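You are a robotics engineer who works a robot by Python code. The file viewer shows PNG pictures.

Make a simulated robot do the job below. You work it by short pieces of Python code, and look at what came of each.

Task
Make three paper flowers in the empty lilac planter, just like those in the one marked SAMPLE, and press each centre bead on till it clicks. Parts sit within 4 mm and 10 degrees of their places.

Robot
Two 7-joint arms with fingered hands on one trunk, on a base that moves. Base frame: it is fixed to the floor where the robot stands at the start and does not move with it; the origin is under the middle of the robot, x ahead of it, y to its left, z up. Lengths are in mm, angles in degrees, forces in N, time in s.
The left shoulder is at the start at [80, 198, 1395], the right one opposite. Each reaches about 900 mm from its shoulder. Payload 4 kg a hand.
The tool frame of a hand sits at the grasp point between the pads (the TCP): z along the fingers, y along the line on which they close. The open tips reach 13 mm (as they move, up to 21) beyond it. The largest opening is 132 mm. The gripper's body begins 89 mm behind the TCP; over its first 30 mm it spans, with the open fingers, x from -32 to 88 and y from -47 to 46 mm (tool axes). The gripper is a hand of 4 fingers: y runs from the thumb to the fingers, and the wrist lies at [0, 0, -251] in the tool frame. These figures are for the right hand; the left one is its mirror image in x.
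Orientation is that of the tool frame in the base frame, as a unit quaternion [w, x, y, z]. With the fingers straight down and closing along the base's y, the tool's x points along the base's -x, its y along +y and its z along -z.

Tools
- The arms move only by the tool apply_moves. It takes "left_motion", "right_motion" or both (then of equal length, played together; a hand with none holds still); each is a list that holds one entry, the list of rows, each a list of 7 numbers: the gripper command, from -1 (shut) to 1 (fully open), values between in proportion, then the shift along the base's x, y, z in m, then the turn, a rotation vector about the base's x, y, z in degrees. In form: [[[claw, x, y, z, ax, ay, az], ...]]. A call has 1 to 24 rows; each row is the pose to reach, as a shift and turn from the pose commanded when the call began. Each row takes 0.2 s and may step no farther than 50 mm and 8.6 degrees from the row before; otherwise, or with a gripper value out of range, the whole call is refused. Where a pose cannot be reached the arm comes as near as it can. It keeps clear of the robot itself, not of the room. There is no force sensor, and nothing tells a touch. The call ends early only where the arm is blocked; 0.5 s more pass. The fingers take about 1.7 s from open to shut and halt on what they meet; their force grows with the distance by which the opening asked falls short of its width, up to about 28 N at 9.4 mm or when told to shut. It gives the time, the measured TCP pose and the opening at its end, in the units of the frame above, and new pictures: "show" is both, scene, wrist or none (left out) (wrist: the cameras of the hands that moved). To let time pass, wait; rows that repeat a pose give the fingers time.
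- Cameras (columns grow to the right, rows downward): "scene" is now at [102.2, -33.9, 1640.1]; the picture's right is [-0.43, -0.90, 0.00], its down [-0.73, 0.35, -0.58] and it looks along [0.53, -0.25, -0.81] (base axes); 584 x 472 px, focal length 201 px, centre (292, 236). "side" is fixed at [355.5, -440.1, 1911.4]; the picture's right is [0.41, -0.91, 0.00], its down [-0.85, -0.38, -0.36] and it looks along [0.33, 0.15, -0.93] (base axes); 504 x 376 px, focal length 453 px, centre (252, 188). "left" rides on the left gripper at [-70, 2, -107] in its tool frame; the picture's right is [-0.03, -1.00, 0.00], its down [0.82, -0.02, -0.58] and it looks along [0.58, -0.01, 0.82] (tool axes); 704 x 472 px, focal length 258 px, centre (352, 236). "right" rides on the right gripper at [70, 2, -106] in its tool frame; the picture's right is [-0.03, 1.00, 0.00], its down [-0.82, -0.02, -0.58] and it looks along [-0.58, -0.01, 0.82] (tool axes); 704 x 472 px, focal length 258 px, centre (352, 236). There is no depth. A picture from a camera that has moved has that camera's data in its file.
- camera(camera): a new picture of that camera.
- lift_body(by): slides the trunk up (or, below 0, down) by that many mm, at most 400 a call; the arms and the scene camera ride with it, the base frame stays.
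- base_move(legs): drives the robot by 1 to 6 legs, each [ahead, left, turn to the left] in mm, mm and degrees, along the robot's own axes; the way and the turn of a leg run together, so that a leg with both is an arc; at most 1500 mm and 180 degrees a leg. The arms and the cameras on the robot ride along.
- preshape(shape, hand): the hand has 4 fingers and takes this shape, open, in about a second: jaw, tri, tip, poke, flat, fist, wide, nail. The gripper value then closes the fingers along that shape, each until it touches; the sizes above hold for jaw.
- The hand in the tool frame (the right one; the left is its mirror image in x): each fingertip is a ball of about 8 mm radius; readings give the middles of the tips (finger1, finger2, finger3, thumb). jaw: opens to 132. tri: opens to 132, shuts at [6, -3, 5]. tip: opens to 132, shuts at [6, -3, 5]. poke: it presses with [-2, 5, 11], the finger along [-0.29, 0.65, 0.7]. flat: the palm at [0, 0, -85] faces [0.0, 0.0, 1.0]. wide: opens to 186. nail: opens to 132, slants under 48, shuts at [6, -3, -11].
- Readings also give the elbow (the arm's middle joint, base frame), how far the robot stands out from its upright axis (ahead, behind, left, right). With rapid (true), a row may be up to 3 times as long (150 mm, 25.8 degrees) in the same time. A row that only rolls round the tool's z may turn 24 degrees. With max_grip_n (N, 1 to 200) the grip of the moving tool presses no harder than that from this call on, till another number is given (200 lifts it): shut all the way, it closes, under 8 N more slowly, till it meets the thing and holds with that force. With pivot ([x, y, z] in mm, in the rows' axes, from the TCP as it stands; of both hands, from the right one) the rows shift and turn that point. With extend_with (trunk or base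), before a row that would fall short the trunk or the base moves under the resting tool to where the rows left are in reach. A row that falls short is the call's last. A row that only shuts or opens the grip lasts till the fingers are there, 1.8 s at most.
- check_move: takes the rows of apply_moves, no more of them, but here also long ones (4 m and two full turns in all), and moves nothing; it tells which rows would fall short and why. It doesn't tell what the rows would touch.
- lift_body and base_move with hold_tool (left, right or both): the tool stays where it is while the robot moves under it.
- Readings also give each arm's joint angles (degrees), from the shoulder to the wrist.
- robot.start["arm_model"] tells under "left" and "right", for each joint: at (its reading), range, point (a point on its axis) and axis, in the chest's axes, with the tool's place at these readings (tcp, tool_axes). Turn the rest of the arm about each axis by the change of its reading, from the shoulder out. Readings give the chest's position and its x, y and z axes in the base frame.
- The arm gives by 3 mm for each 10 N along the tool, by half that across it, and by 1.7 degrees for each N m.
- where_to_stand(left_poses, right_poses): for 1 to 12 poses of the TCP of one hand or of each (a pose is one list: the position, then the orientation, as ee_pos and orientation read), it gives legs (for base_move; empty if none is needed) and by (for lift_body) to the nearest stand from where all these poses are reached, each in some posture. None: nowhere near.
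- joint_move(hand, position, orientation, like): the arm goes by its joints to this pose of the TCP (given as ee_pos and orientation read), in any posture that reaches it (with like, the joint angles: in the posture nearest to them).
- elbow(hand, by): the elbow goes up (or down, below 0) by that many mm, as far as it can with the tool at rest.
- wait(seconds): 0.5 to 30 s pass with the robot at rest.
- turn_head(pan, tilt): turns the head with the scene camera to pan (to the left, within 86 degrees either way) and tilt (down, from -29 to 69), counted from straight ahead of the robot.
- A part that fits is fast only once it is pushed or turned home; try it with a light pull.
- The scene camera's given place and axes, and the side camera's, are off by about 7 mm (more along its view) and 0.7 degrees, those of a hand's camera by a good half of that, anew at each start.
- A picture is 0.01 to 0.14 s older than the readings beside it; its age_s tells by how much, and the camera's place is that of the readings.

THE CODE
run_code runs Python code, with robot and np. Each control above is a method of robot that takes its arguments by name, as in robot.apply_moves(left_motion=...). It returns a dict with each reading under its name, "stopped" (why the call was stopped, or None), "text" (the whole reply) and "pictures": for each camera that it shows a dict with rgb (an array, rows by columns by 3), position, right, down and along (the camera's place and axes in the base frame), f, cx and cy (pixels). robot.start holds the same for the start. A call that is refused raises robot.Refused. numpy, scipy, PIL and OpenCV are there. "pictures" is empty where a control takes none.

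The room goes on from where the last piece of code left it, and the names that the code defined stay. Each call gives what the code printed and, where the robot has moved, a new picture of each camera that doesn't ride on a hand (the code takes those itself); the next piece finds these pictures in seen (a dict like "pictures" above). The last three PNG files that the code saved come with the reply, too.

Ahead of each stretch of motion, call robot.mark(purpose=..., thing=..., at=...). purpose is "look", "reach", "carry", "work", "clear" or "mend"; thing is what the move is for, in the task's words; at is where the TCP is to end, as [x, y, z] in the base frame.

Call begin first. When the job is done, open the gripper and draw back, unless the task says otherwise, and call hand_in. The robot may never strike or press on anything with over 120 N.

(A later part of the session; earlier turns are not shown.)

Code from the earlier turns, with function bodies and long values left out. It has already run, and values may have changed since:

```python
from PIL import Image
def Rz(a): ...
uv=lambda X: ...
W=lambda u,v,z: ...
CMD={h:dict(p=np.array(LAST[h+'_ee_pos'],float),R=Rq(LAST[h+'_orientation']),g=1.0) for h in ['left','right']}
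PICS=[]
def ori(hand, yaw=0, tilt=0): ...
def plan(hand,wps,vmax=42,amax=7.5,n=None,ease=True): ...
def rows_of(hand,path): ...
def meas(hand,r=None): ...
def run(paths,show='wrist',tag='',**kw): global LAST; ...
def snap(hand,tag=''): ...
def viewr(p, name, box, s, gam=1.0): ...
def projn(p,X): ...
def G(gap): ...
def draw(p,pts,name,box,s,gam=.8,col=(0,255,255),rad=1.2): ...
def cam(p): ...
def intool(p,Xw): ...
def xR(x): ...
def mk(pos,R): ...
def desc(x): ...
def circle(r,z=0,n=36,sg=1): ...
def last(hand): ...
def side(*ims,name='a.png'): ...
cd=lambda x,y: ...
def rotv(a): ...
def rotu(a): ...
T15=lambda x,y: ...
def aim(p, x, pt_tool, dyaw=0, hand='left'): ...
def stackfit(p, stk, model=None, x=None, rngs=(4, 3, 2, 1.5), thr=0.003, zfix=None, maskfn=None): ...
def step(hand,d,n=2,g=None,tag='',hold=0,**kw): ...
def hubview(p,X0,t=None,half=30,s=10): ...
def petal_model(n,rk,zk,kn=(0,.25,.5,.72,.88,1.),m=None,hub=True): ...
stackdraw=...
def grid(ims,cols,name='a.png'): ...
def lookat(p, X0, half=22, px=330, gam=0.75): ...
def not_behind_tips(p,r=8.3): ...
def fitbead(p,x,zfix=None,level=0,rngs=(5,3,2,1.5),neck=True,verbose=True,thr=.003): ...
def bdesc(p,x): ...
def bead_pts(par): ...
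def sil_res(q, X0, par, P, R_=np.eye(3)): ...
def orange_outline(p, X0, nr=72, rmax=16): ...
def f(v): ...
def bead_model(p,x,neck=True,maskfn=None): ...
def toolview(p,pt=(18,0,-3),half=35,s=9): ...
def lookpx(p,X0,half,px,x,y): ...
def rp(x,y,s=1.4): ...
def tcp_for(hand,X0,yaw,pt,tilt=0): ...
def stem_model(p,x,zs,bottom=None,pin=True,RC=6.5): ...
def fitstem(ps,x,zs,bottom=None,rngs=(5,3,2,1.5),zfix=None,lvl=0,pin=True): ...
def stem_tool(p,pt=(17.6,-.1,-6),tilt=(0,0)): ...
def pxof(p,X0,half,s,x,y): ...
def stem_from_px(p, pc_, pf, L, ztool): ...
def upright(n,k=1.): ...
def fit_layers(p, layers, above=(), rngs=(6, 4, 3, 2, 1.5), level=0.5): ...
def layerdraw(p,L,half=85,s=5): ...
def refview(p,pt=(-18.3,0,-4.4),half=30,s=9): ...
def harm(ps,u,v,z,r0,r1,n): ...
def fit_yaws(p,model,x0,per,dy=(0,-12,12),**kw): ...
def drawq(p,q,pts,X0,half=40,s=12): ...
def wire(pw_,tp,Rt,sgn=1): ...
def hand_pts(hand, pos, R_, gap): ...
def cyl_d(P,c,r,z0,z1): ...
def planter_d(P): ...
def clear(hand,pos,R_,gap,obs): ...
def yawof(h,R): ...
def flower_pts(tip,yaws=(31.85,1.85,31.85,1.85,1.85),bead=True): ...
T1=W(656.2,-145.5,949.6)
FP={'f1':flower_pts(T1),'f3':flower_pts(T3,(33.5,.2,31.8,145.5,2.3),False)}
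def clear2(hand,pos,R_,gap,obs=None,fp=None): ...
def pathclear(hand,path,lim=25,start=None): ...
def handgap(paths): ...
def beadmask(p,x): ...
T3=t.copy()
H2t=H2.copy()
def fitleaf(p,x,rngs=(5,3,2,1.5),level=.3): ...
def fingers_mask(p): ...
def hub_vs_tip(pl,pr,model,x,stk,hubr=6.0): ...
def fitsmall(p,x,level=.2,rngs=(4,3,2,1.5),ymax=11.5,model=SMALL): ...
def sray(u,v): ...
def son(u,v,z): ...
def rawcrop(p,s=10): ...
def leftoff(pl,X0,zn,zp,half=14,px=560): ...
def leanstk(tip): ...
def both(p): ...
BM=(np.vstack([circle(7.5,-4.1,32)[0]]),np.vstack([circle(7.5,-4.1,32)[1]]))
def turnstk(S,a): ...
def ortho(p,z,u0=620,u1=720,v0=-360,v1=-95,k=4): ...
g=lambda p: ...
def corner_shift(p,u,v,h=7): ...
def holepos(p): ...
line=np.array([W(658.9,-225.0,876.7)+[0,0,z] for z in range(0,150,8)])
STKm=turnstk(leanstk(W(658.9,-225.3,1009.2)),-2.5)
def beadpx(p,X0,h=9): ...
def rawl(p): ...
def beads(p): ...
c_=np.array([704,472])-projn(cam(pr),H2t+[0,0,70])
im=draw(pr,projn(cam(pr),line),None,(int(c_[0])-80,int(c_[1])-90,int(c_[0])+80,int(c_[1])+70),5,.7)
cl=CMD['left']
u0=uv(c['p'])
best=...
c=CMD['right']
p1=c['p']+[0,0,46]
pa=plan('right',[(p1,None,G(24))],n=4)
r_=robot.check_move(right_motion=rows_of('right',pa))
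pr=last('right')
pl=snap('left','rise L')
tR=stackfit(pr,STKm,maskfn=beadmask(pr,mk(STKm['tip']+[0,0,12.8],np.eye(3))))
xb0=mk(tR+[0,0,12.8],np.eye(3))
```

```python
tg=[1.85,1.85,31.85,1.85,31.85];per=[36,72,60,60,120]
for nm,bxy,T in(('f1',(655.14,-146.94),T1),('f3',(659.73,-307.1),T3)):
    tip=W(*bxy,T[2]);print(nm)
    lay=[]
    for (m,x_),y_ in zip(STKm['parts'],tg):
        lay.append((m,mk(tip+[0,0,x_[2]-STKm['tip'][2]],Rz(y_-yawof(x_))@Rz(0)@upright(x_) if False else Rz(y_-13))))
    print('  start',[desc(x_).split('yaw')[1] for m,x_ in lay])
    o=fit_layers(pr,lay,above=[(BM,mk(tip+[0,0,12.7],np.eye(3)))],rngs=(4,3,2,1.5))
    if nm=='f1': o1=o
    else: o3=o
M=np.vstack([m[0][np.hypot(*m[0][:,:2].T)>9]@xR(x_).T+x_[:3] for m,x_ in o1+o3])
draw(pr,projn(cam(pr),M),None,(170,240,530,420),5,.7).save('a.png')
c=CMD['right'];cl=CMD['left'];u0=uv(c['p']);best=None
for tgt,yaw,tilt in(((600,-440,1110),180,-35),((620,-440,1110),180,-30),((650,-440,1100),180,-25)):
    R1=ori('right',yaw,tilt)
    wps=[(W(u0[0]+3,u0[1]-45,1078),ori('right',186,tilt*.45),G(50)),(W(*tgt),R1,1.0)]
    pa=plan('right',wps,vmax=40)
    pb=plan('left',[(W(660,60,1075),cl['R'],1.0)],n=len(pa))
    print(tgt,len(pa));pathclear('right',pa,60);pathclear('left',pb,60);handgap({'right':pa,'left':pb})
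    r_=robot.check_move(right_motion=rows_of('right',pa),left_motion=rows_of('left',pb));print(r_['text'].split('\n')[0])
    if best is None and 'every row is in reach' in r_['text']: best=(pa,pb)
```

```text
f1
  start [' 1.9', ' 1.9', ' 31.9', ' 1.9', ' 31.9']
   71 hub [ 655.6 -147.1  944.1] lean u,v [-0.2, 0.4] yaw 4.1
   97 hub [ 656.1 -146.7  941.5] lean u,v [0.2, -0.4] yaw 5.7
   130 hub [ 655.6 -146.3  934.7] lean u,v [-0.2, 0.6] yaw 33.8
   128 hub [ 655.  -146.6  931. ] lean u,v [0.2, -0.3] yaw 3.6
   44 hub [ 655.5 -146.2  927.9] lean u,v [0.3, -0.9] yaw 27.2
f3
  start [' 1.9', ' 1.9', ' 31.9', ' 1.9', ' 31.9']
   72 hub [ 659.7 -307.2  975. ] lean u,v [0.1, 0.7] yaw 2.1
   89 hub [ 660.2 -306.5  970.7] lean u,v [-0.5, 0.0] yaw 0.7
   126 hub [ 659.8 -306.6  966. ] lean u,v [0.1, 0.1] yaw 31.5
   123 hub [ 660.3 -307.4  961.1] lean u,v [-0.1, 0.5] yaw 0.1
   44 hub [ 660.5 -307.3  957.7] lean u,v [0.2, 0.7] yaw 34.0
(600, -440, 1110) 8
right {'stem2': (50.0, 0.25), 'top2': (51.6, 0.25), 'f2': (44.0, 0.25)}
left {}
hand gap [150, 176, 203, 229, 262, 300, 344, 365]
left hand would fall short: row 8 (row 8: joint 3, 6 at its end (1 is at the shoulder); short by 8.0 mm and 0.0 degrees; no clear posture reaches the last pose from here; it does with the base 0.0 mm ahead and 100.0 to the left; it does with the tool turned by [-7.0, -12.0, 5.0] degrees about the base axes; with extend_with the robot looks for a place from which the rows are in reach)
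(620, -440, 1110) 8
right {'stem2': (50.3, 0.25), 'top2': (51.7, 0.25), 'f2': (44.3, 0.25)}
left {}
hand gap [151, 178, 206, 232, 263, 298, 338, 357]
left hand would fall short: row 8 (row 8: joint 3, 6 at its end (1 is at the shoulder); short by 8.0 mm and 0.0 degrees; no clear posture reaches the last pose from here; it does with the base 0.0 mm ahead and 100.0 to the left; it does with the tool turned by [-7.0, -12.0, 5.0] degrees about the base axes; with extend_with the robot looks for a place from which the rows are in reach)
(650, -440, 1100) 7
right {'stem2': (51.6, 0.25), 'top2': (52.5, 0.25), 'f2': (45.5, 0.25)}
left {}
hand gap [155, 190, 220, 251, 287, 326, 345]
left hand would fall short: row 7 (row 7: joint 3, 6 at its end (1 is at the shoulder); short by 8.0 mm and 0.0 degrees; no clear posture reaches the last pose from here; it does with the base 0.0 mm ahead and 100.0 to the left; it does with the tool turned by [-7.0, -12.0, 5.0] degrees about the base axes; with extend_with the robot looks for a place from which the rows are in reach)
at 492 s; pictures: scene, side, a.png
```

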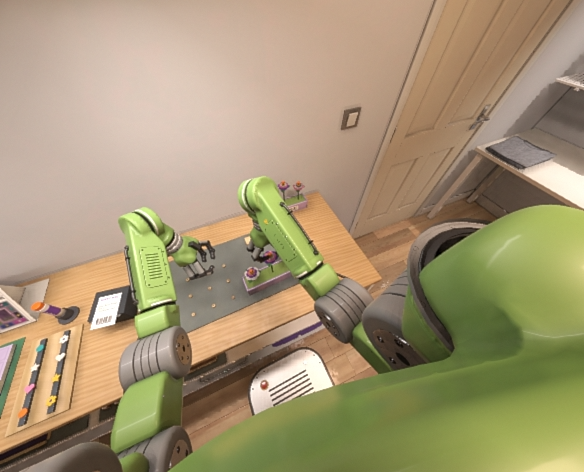

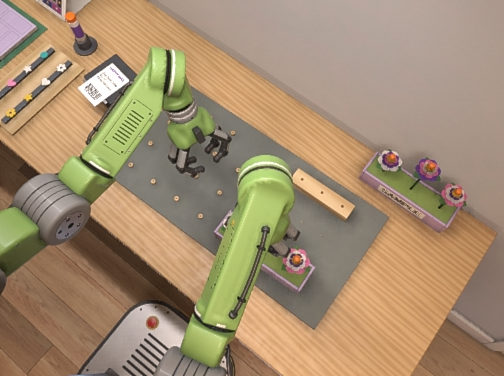

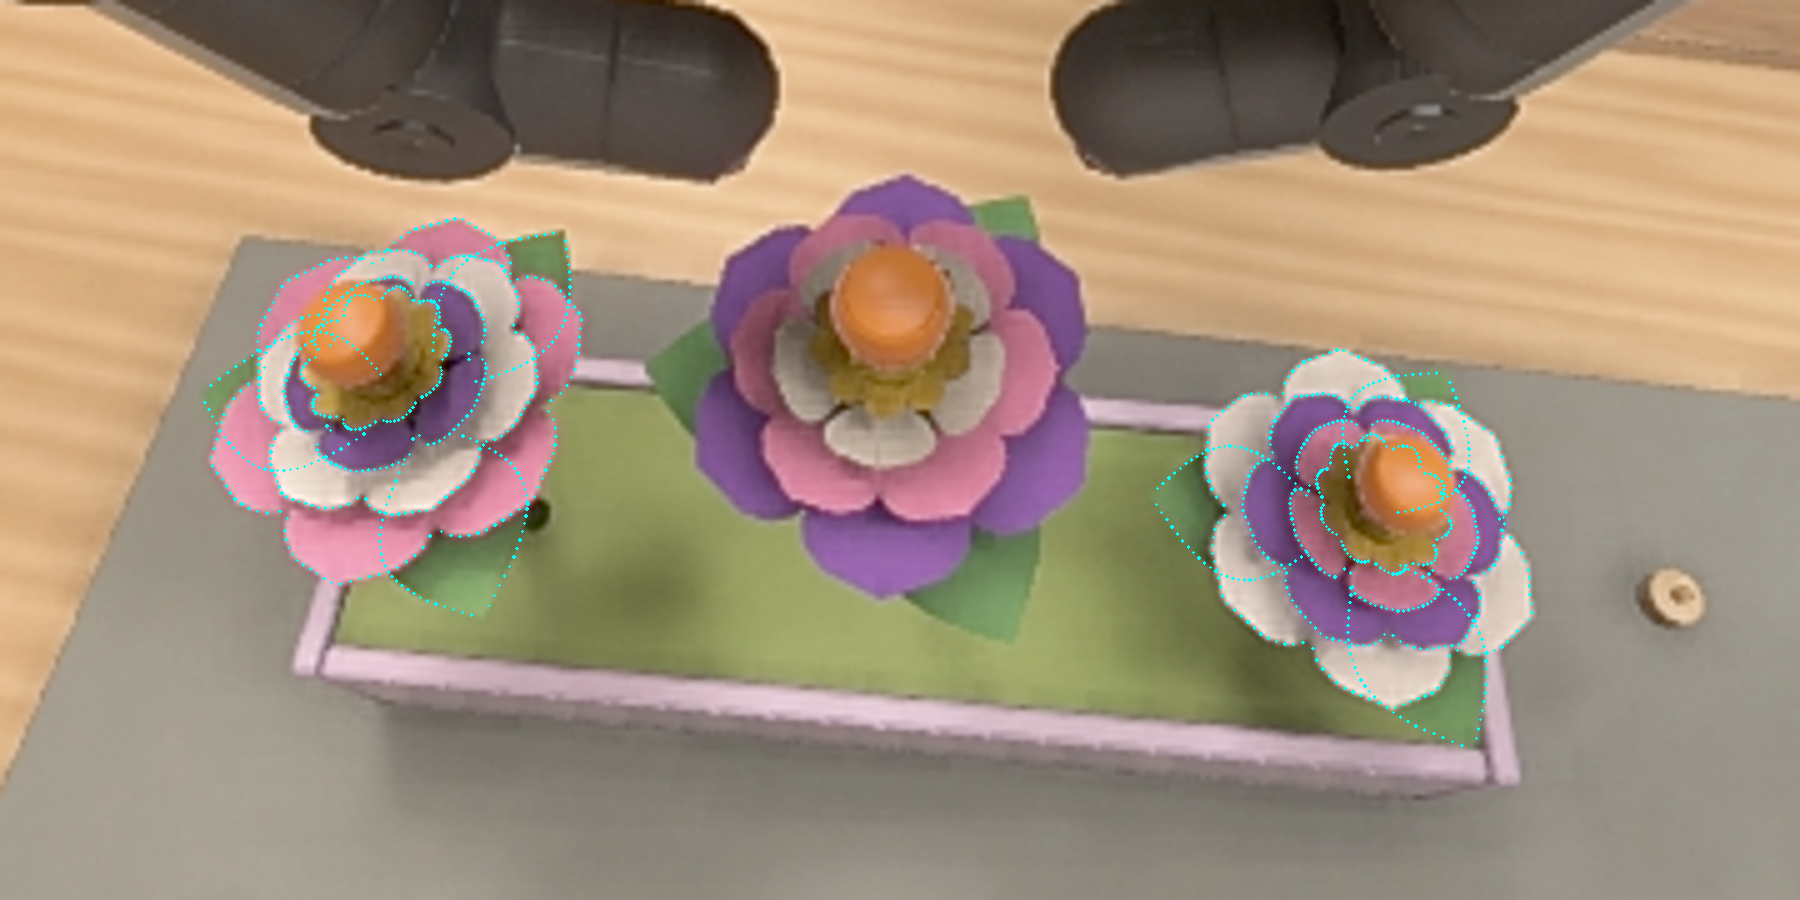

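```python
c=CMD['right'];cl=CMD['left'];u0=uv(c['p'])
R1=ori('right',180,-35);tgt=W(600,-440,1110)
pa=plan('right',[(W(u0[0]+3,u0[1]-45,1078),ori('right',186,-16),G(50)),(tgt,R1,1.0)],vmax=40)
pb=plan('left',[(W(680,60,1055),cl['R'],1.0)],n=len(pa))
r_=robot.check_move(right_motion=rows_of('right',pa),left_motion=rows_of('left',pb));print(r_['text'].split('\n')[0]);assert 'every row is in reach' in r_['text']
robot.mark(purpose='clear',thing='paper flowers',at=np.round(tgt).tolist())
run({'right':pa,'left':pb},tag='final',max_grip_n=200);pr=last('right');pl=last('left')
r=robot.camera(camera='side');a=r['pictures']['side']['rgb']
Image.fromarray(a[130:310,195:485]).resize((1740,1080),Image.BICUBIC).save('a.png')
side(lookat(pl,H2t+[0,0,70],110,700),Image.fromarray(pr['rgb'][::-1,::-1]),name='b.png')
for T in(T3,W(658.9,-225.6,1009.2),T1):
    try:
        x_,m_=fitbead(pr,mk(T+[0,0,12.7],np.eye(3)),zfix=T[2]+12.7,level=3,neck=False,verbose=False,rngs=(4,3,2,1.5));print(np.round(uv(x_[:3]),1))
    except Exception as e: print('not seen',e)
```

```text
every row is in reach
STOPPED stopped in row 6 (right hand): the arm was blocked (arm near the robot's body); the commanded pose is now the measured one 
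 time_s: 494.4
left_ee_pos: [680.7, -123.6, 1041.3]
left_orientation: [-0.148, -0.498, 0.85, -0.09]
left_finger_gap: 89.6
left_shape: nail
left_fingertips: [[-17.3, 55.1, 5.2], [18.2, 55.1, 4.8], [18.3, -54.9, 5.0], [-17.3, -55.9, 4.3]]
left_joint angles: [4.6, -10.6, 81.5, 39.0, 134.7, 155.1, -79.5]
left_elbow: [421.5, -7.2, 1209.1]
right_ee_pos: [541.0, -473.1, 1099.2]
right_orientation: [0.019, 0.973, -0.083, 0.216]
right_finger_gap: 89.5
right_shape: nail
right_fingertips: [[18.1, 55.1, 4.7], [-17.8, 55.5, 5.5], [-17.2, -54.7, 6.2], [19.0, -54.4, 5.0]]
right_joint angles: [6.8, -47.1, 78.3, 99.6, 134.2, 134.4, -147.5]
right_elbow: [194.8, -369.8, 1154.6]
left joints allow a turn about the tool's z of: [100.0, -250.0]
right joints allow a turn about the tool's z of: [340.0, -20.0]
trunk travel left (down, up): [-804.0, 36.0]
robot x, y, heading: [163.4, -162.4, -12.3]
stands out: [580.0, 275.0, 286.0, 298.0]
chest position: [166.4, -163.0, 1392.7]
chest axes: [[0.9762, -0.217, -0.0014], [0.217, 0.9762, 0.0], [0.0014, -0.0003, 1.0]]
head pan, tilt: [-25.2, 54.2]
stopped in row 6 (right hand): the arm was blocked (arm near the robot's body); the commanded pose is now the measured one
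right t 494.4 uvz [ 633.6 -339.3 1099.2] err [ 33.6 100.7 -10.8] rot [1.9, 9.78, 3.22] gap 89.5 q [6.8, -47.1, 78.3, 99.6, 134.2, 134.4, -147.5] chest 1392.7
left t 494.4 uvz [ 691.1   32.7 1041.3] err [ 11.1 -27.3 -13.7] rot [-0.11, -0.31, -0.21] gap 89.6 q [4.6, -10.6, 81.5, 39.0, 134.7, 155.1, -79.5] chest 1392.7
[ 661.6 -304.8  992.3]
[ 659.  -225.6 1021.9]
[ 655.6 -144.6  962.3]
at 495 s; pictures: scene, side, a.png, b.png
```

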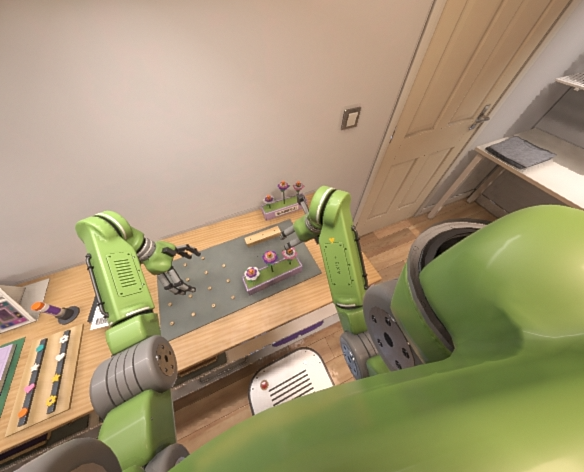

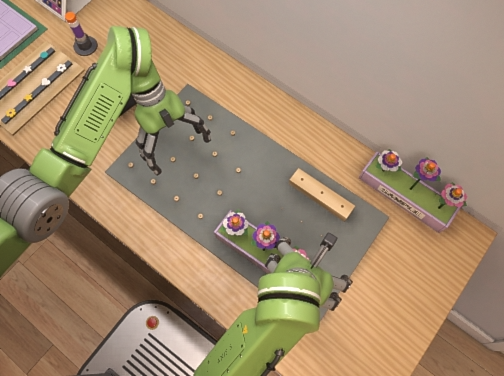

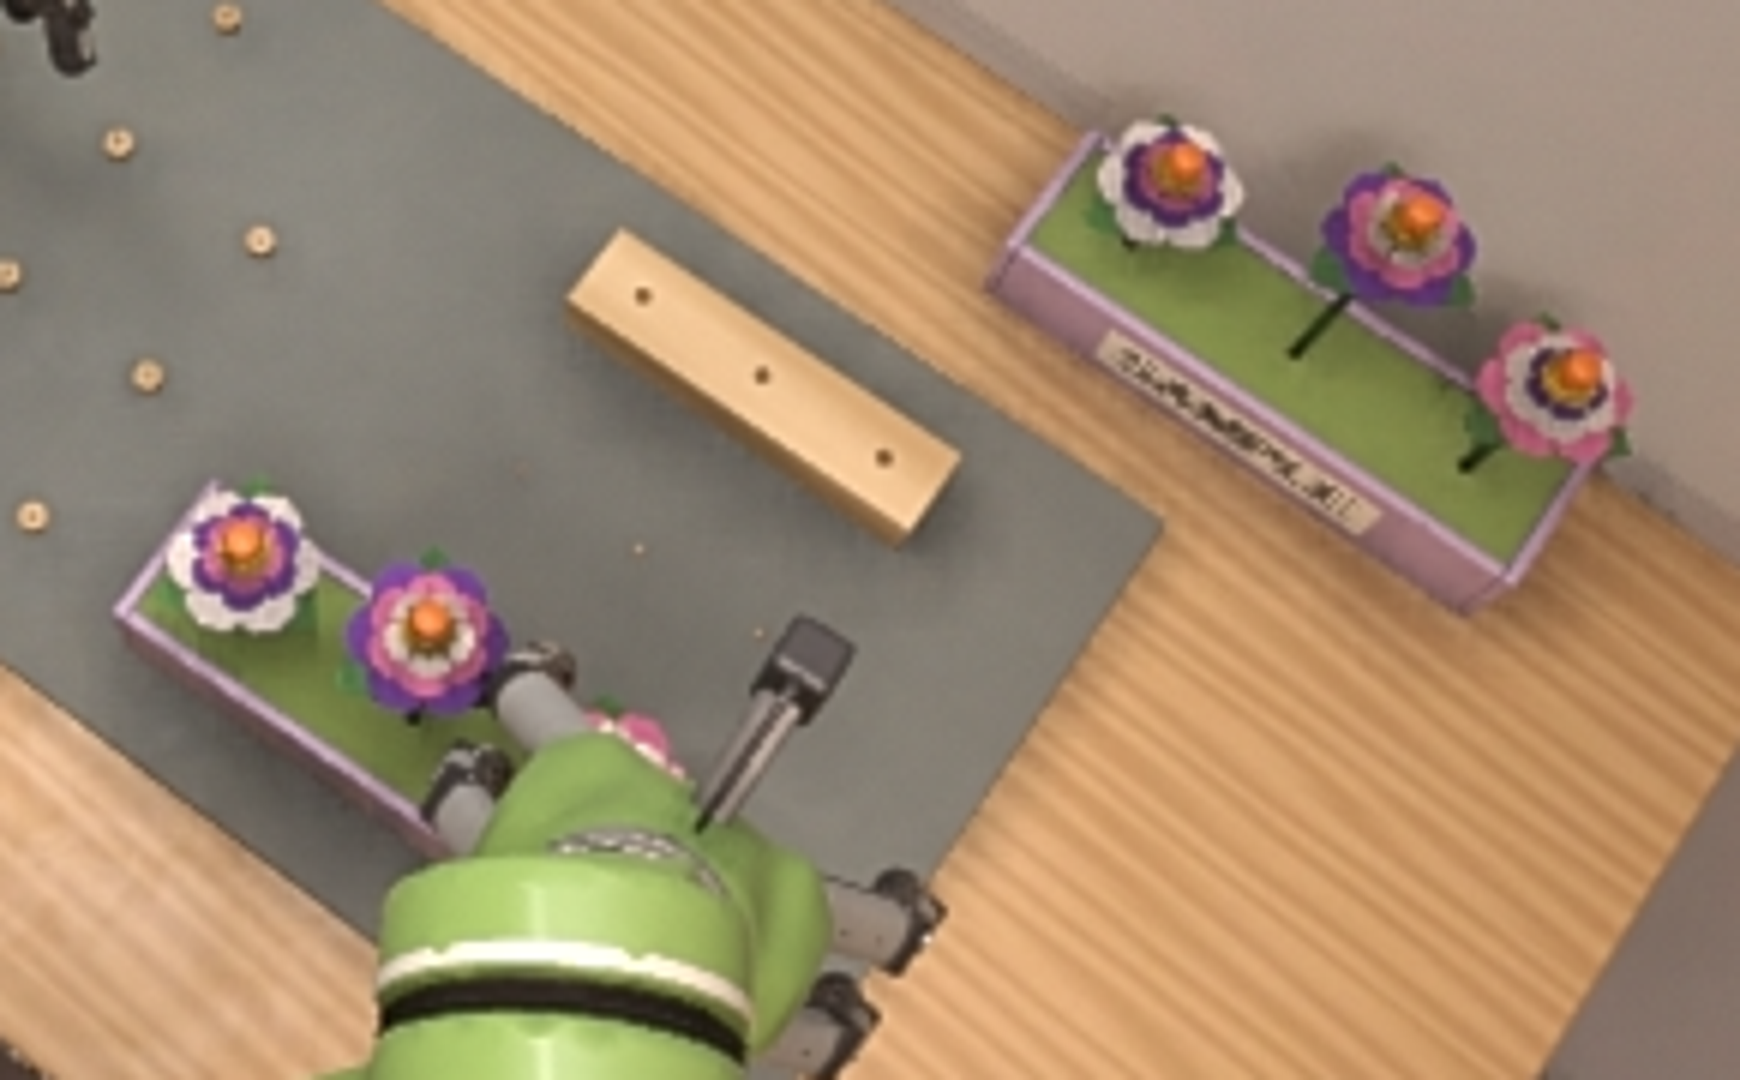

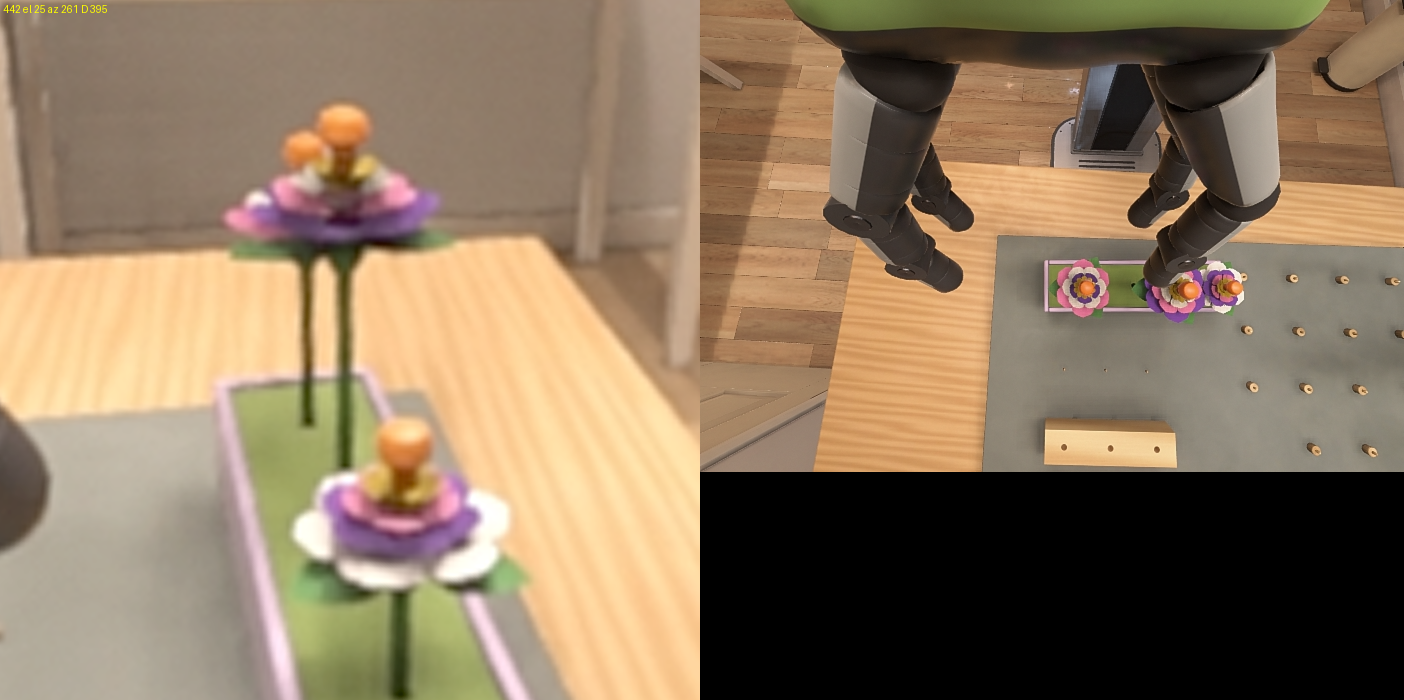

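```python
robot.mark(purpose='clear',thing='paper flowers',at=np.round(meas('right')[0]+[0,0,30]).tolist())
LAST=robot.lift_body(by=30);print(LAST['stopped'],LAST['time_s'],LAST['right_ee_pos'],LAST['left_ee_pos'],LAST['right_finger_gap'],LAST['left_finger_gap'])
pr=snap('right','end');pl=snap('left','end L')
for T in(T3,W(658.9,-225.6,1009.2),T1):
    x_,m_=fitbead(pr,mk(T+[0,0,12.7],np.eye(3)),zfix=T[2]+12.7,level=3,neck=False,verbose=False,rngs=(4,3,2,1.5));print(np.round(uv(x_[:3]),1))
side(lookat(pl,H2t+[0,0,70],110,700),viewr(pr,None,(320,220,570,360),5,.7))
```

```text
None 495.9 [541.3, -474.5, 1128.5] [681.6, -124.5, 1071.3] 106.3 109.6
[ 662.3 -305.2  992.3]
[ 659.8 -222.7 1021.9]
[ 656.6 -145.9  962.3]
at 496 s; pictures: scene, side, a.png
```

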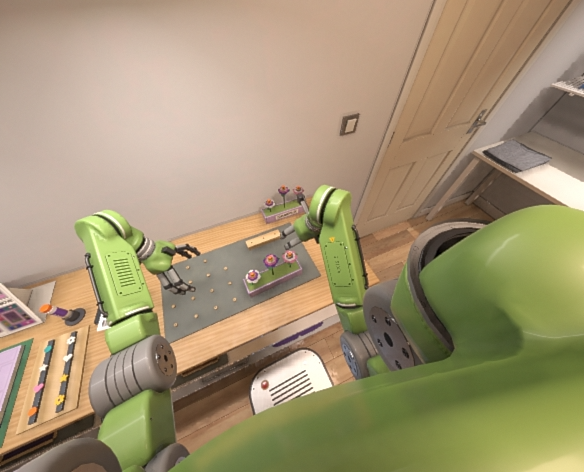

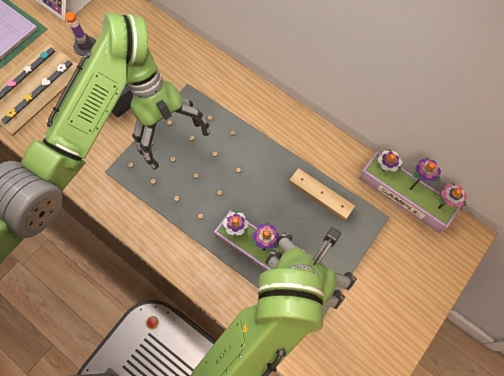

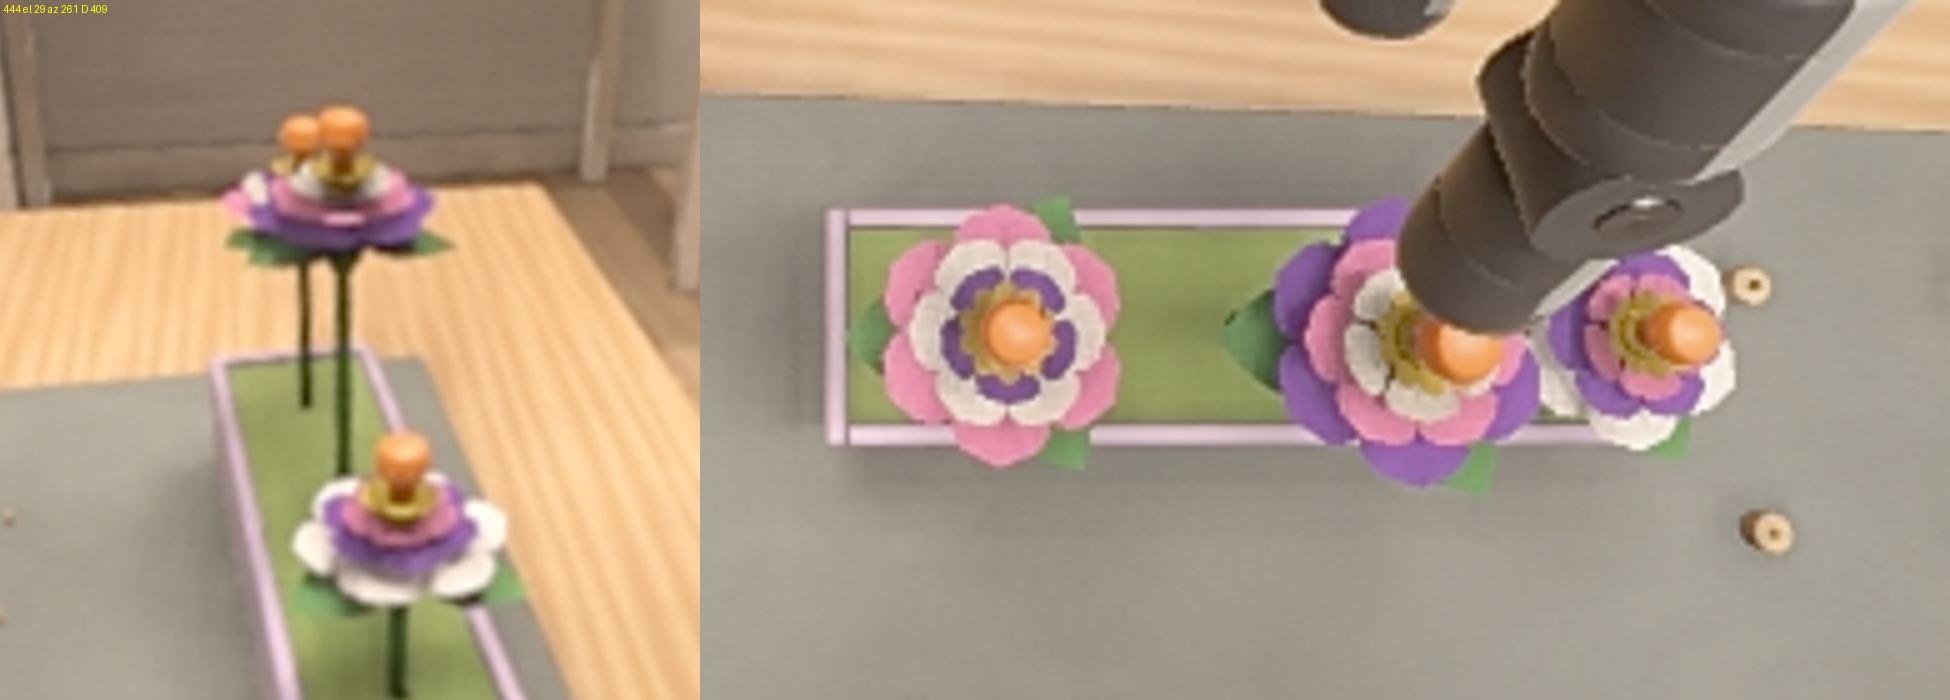

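```python
def cen(img,c0,h=6):
    x0,y0=c0;b_=img[y0-h:y0+h+1,x0-h:x0+h+1].astype(float);f=np.clip((b_[...,0]-b_[...,2])/b_.sum(2)-.25,0,.08)*(b_[...,0]>b_[...,1]*1.35);yy,xx=np.mgrid[-h:h+1,-h:h+1]
    return round(x0+(f*xx).sum()/f.sum(),2),round(y0+(f*yy).sum()/f.sum(),2)
now=robot.camera(camera='side')['pictures']['side']['rgb']
for nm,img in(('before',a),('now',now)): print(nm,cen(img,(266,233)),cen(img,(235,220)))
for p in([q for q in PICS if q['tag']=='final' and q['hand']=='right'][-1],pr):
    k_=not_behind_tips(p,12)
    S=dict(STKm);S['parts']=[((m[0][k_(m[0]@xR(x_).T+x_[:3])],m[1][k_(m[0]@xR(x_).T+x_[:3])]),x_) for m,x_ in STKm['parts']]
    t_=stackfit(p,STKm,zfix=1009.2,maskfn=beadmask(p,mk(STKm['tip']+[0,0,12.8],np.eye(3))))
    for o,T in((o1,W(655.14,-146.94,T1[2])),(o3,W(659.73,-307.1,T3[2]))):
        stackfit(p,dict(parts=o,tip=T),zfix=T[2],maskfn=beadmask(p,mk(T+[0,0,12.8],np.eye(3))))
stackdraw(pr,STKm,t_,half=45,s=9).save('a.png')
```

```text
before (np.float64(266.15), np.float64(233.96)) (np.float64(235.14), np.float64(221.18))
now (np.float64(266.11), np.float64(233.96)) (np.float64(235.12), np.float64(221.15))
  stack right tip [659.14, -225.66, 1009.2] inl 250 / 455 
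  stack right tip [655.62, -144.64, 949.6] inl 278 / 425 
  stack right tip [660.39, -305.18, 979.6] inl 442 / 477 
  stack right tip [659.75, -226.76, 1009.2] inl 292 / 457 
  stack right tip [656.47, -145.99, 949.6] inl 276 / 427 
  stack right tip [660.95, -305.85, 979.6] inl 418 / 476
at 496 s; pictures: a.png
```

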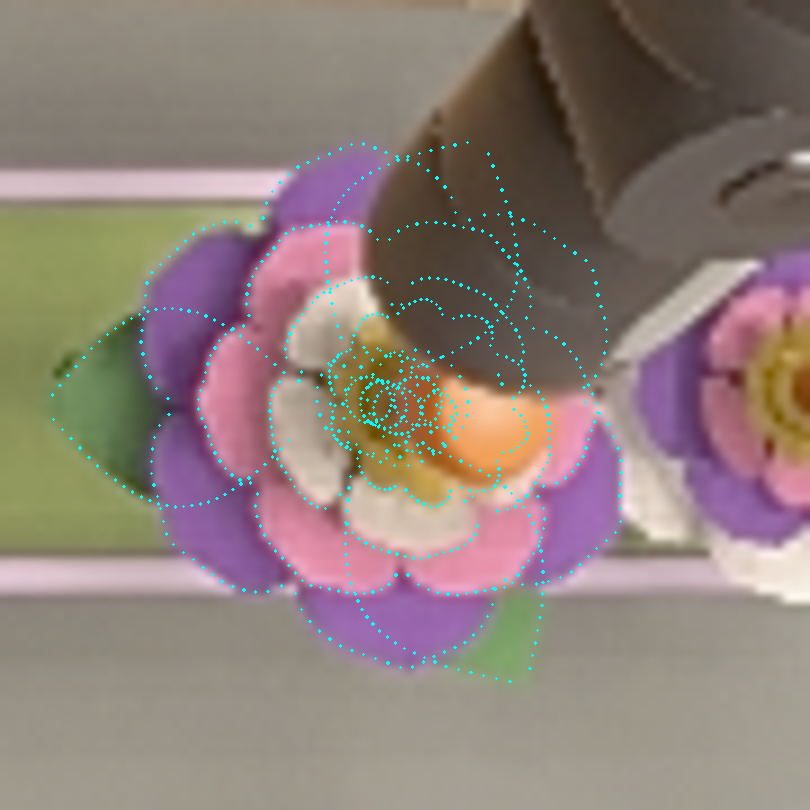

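Request:
hand_in()

```text
Handed in.
```

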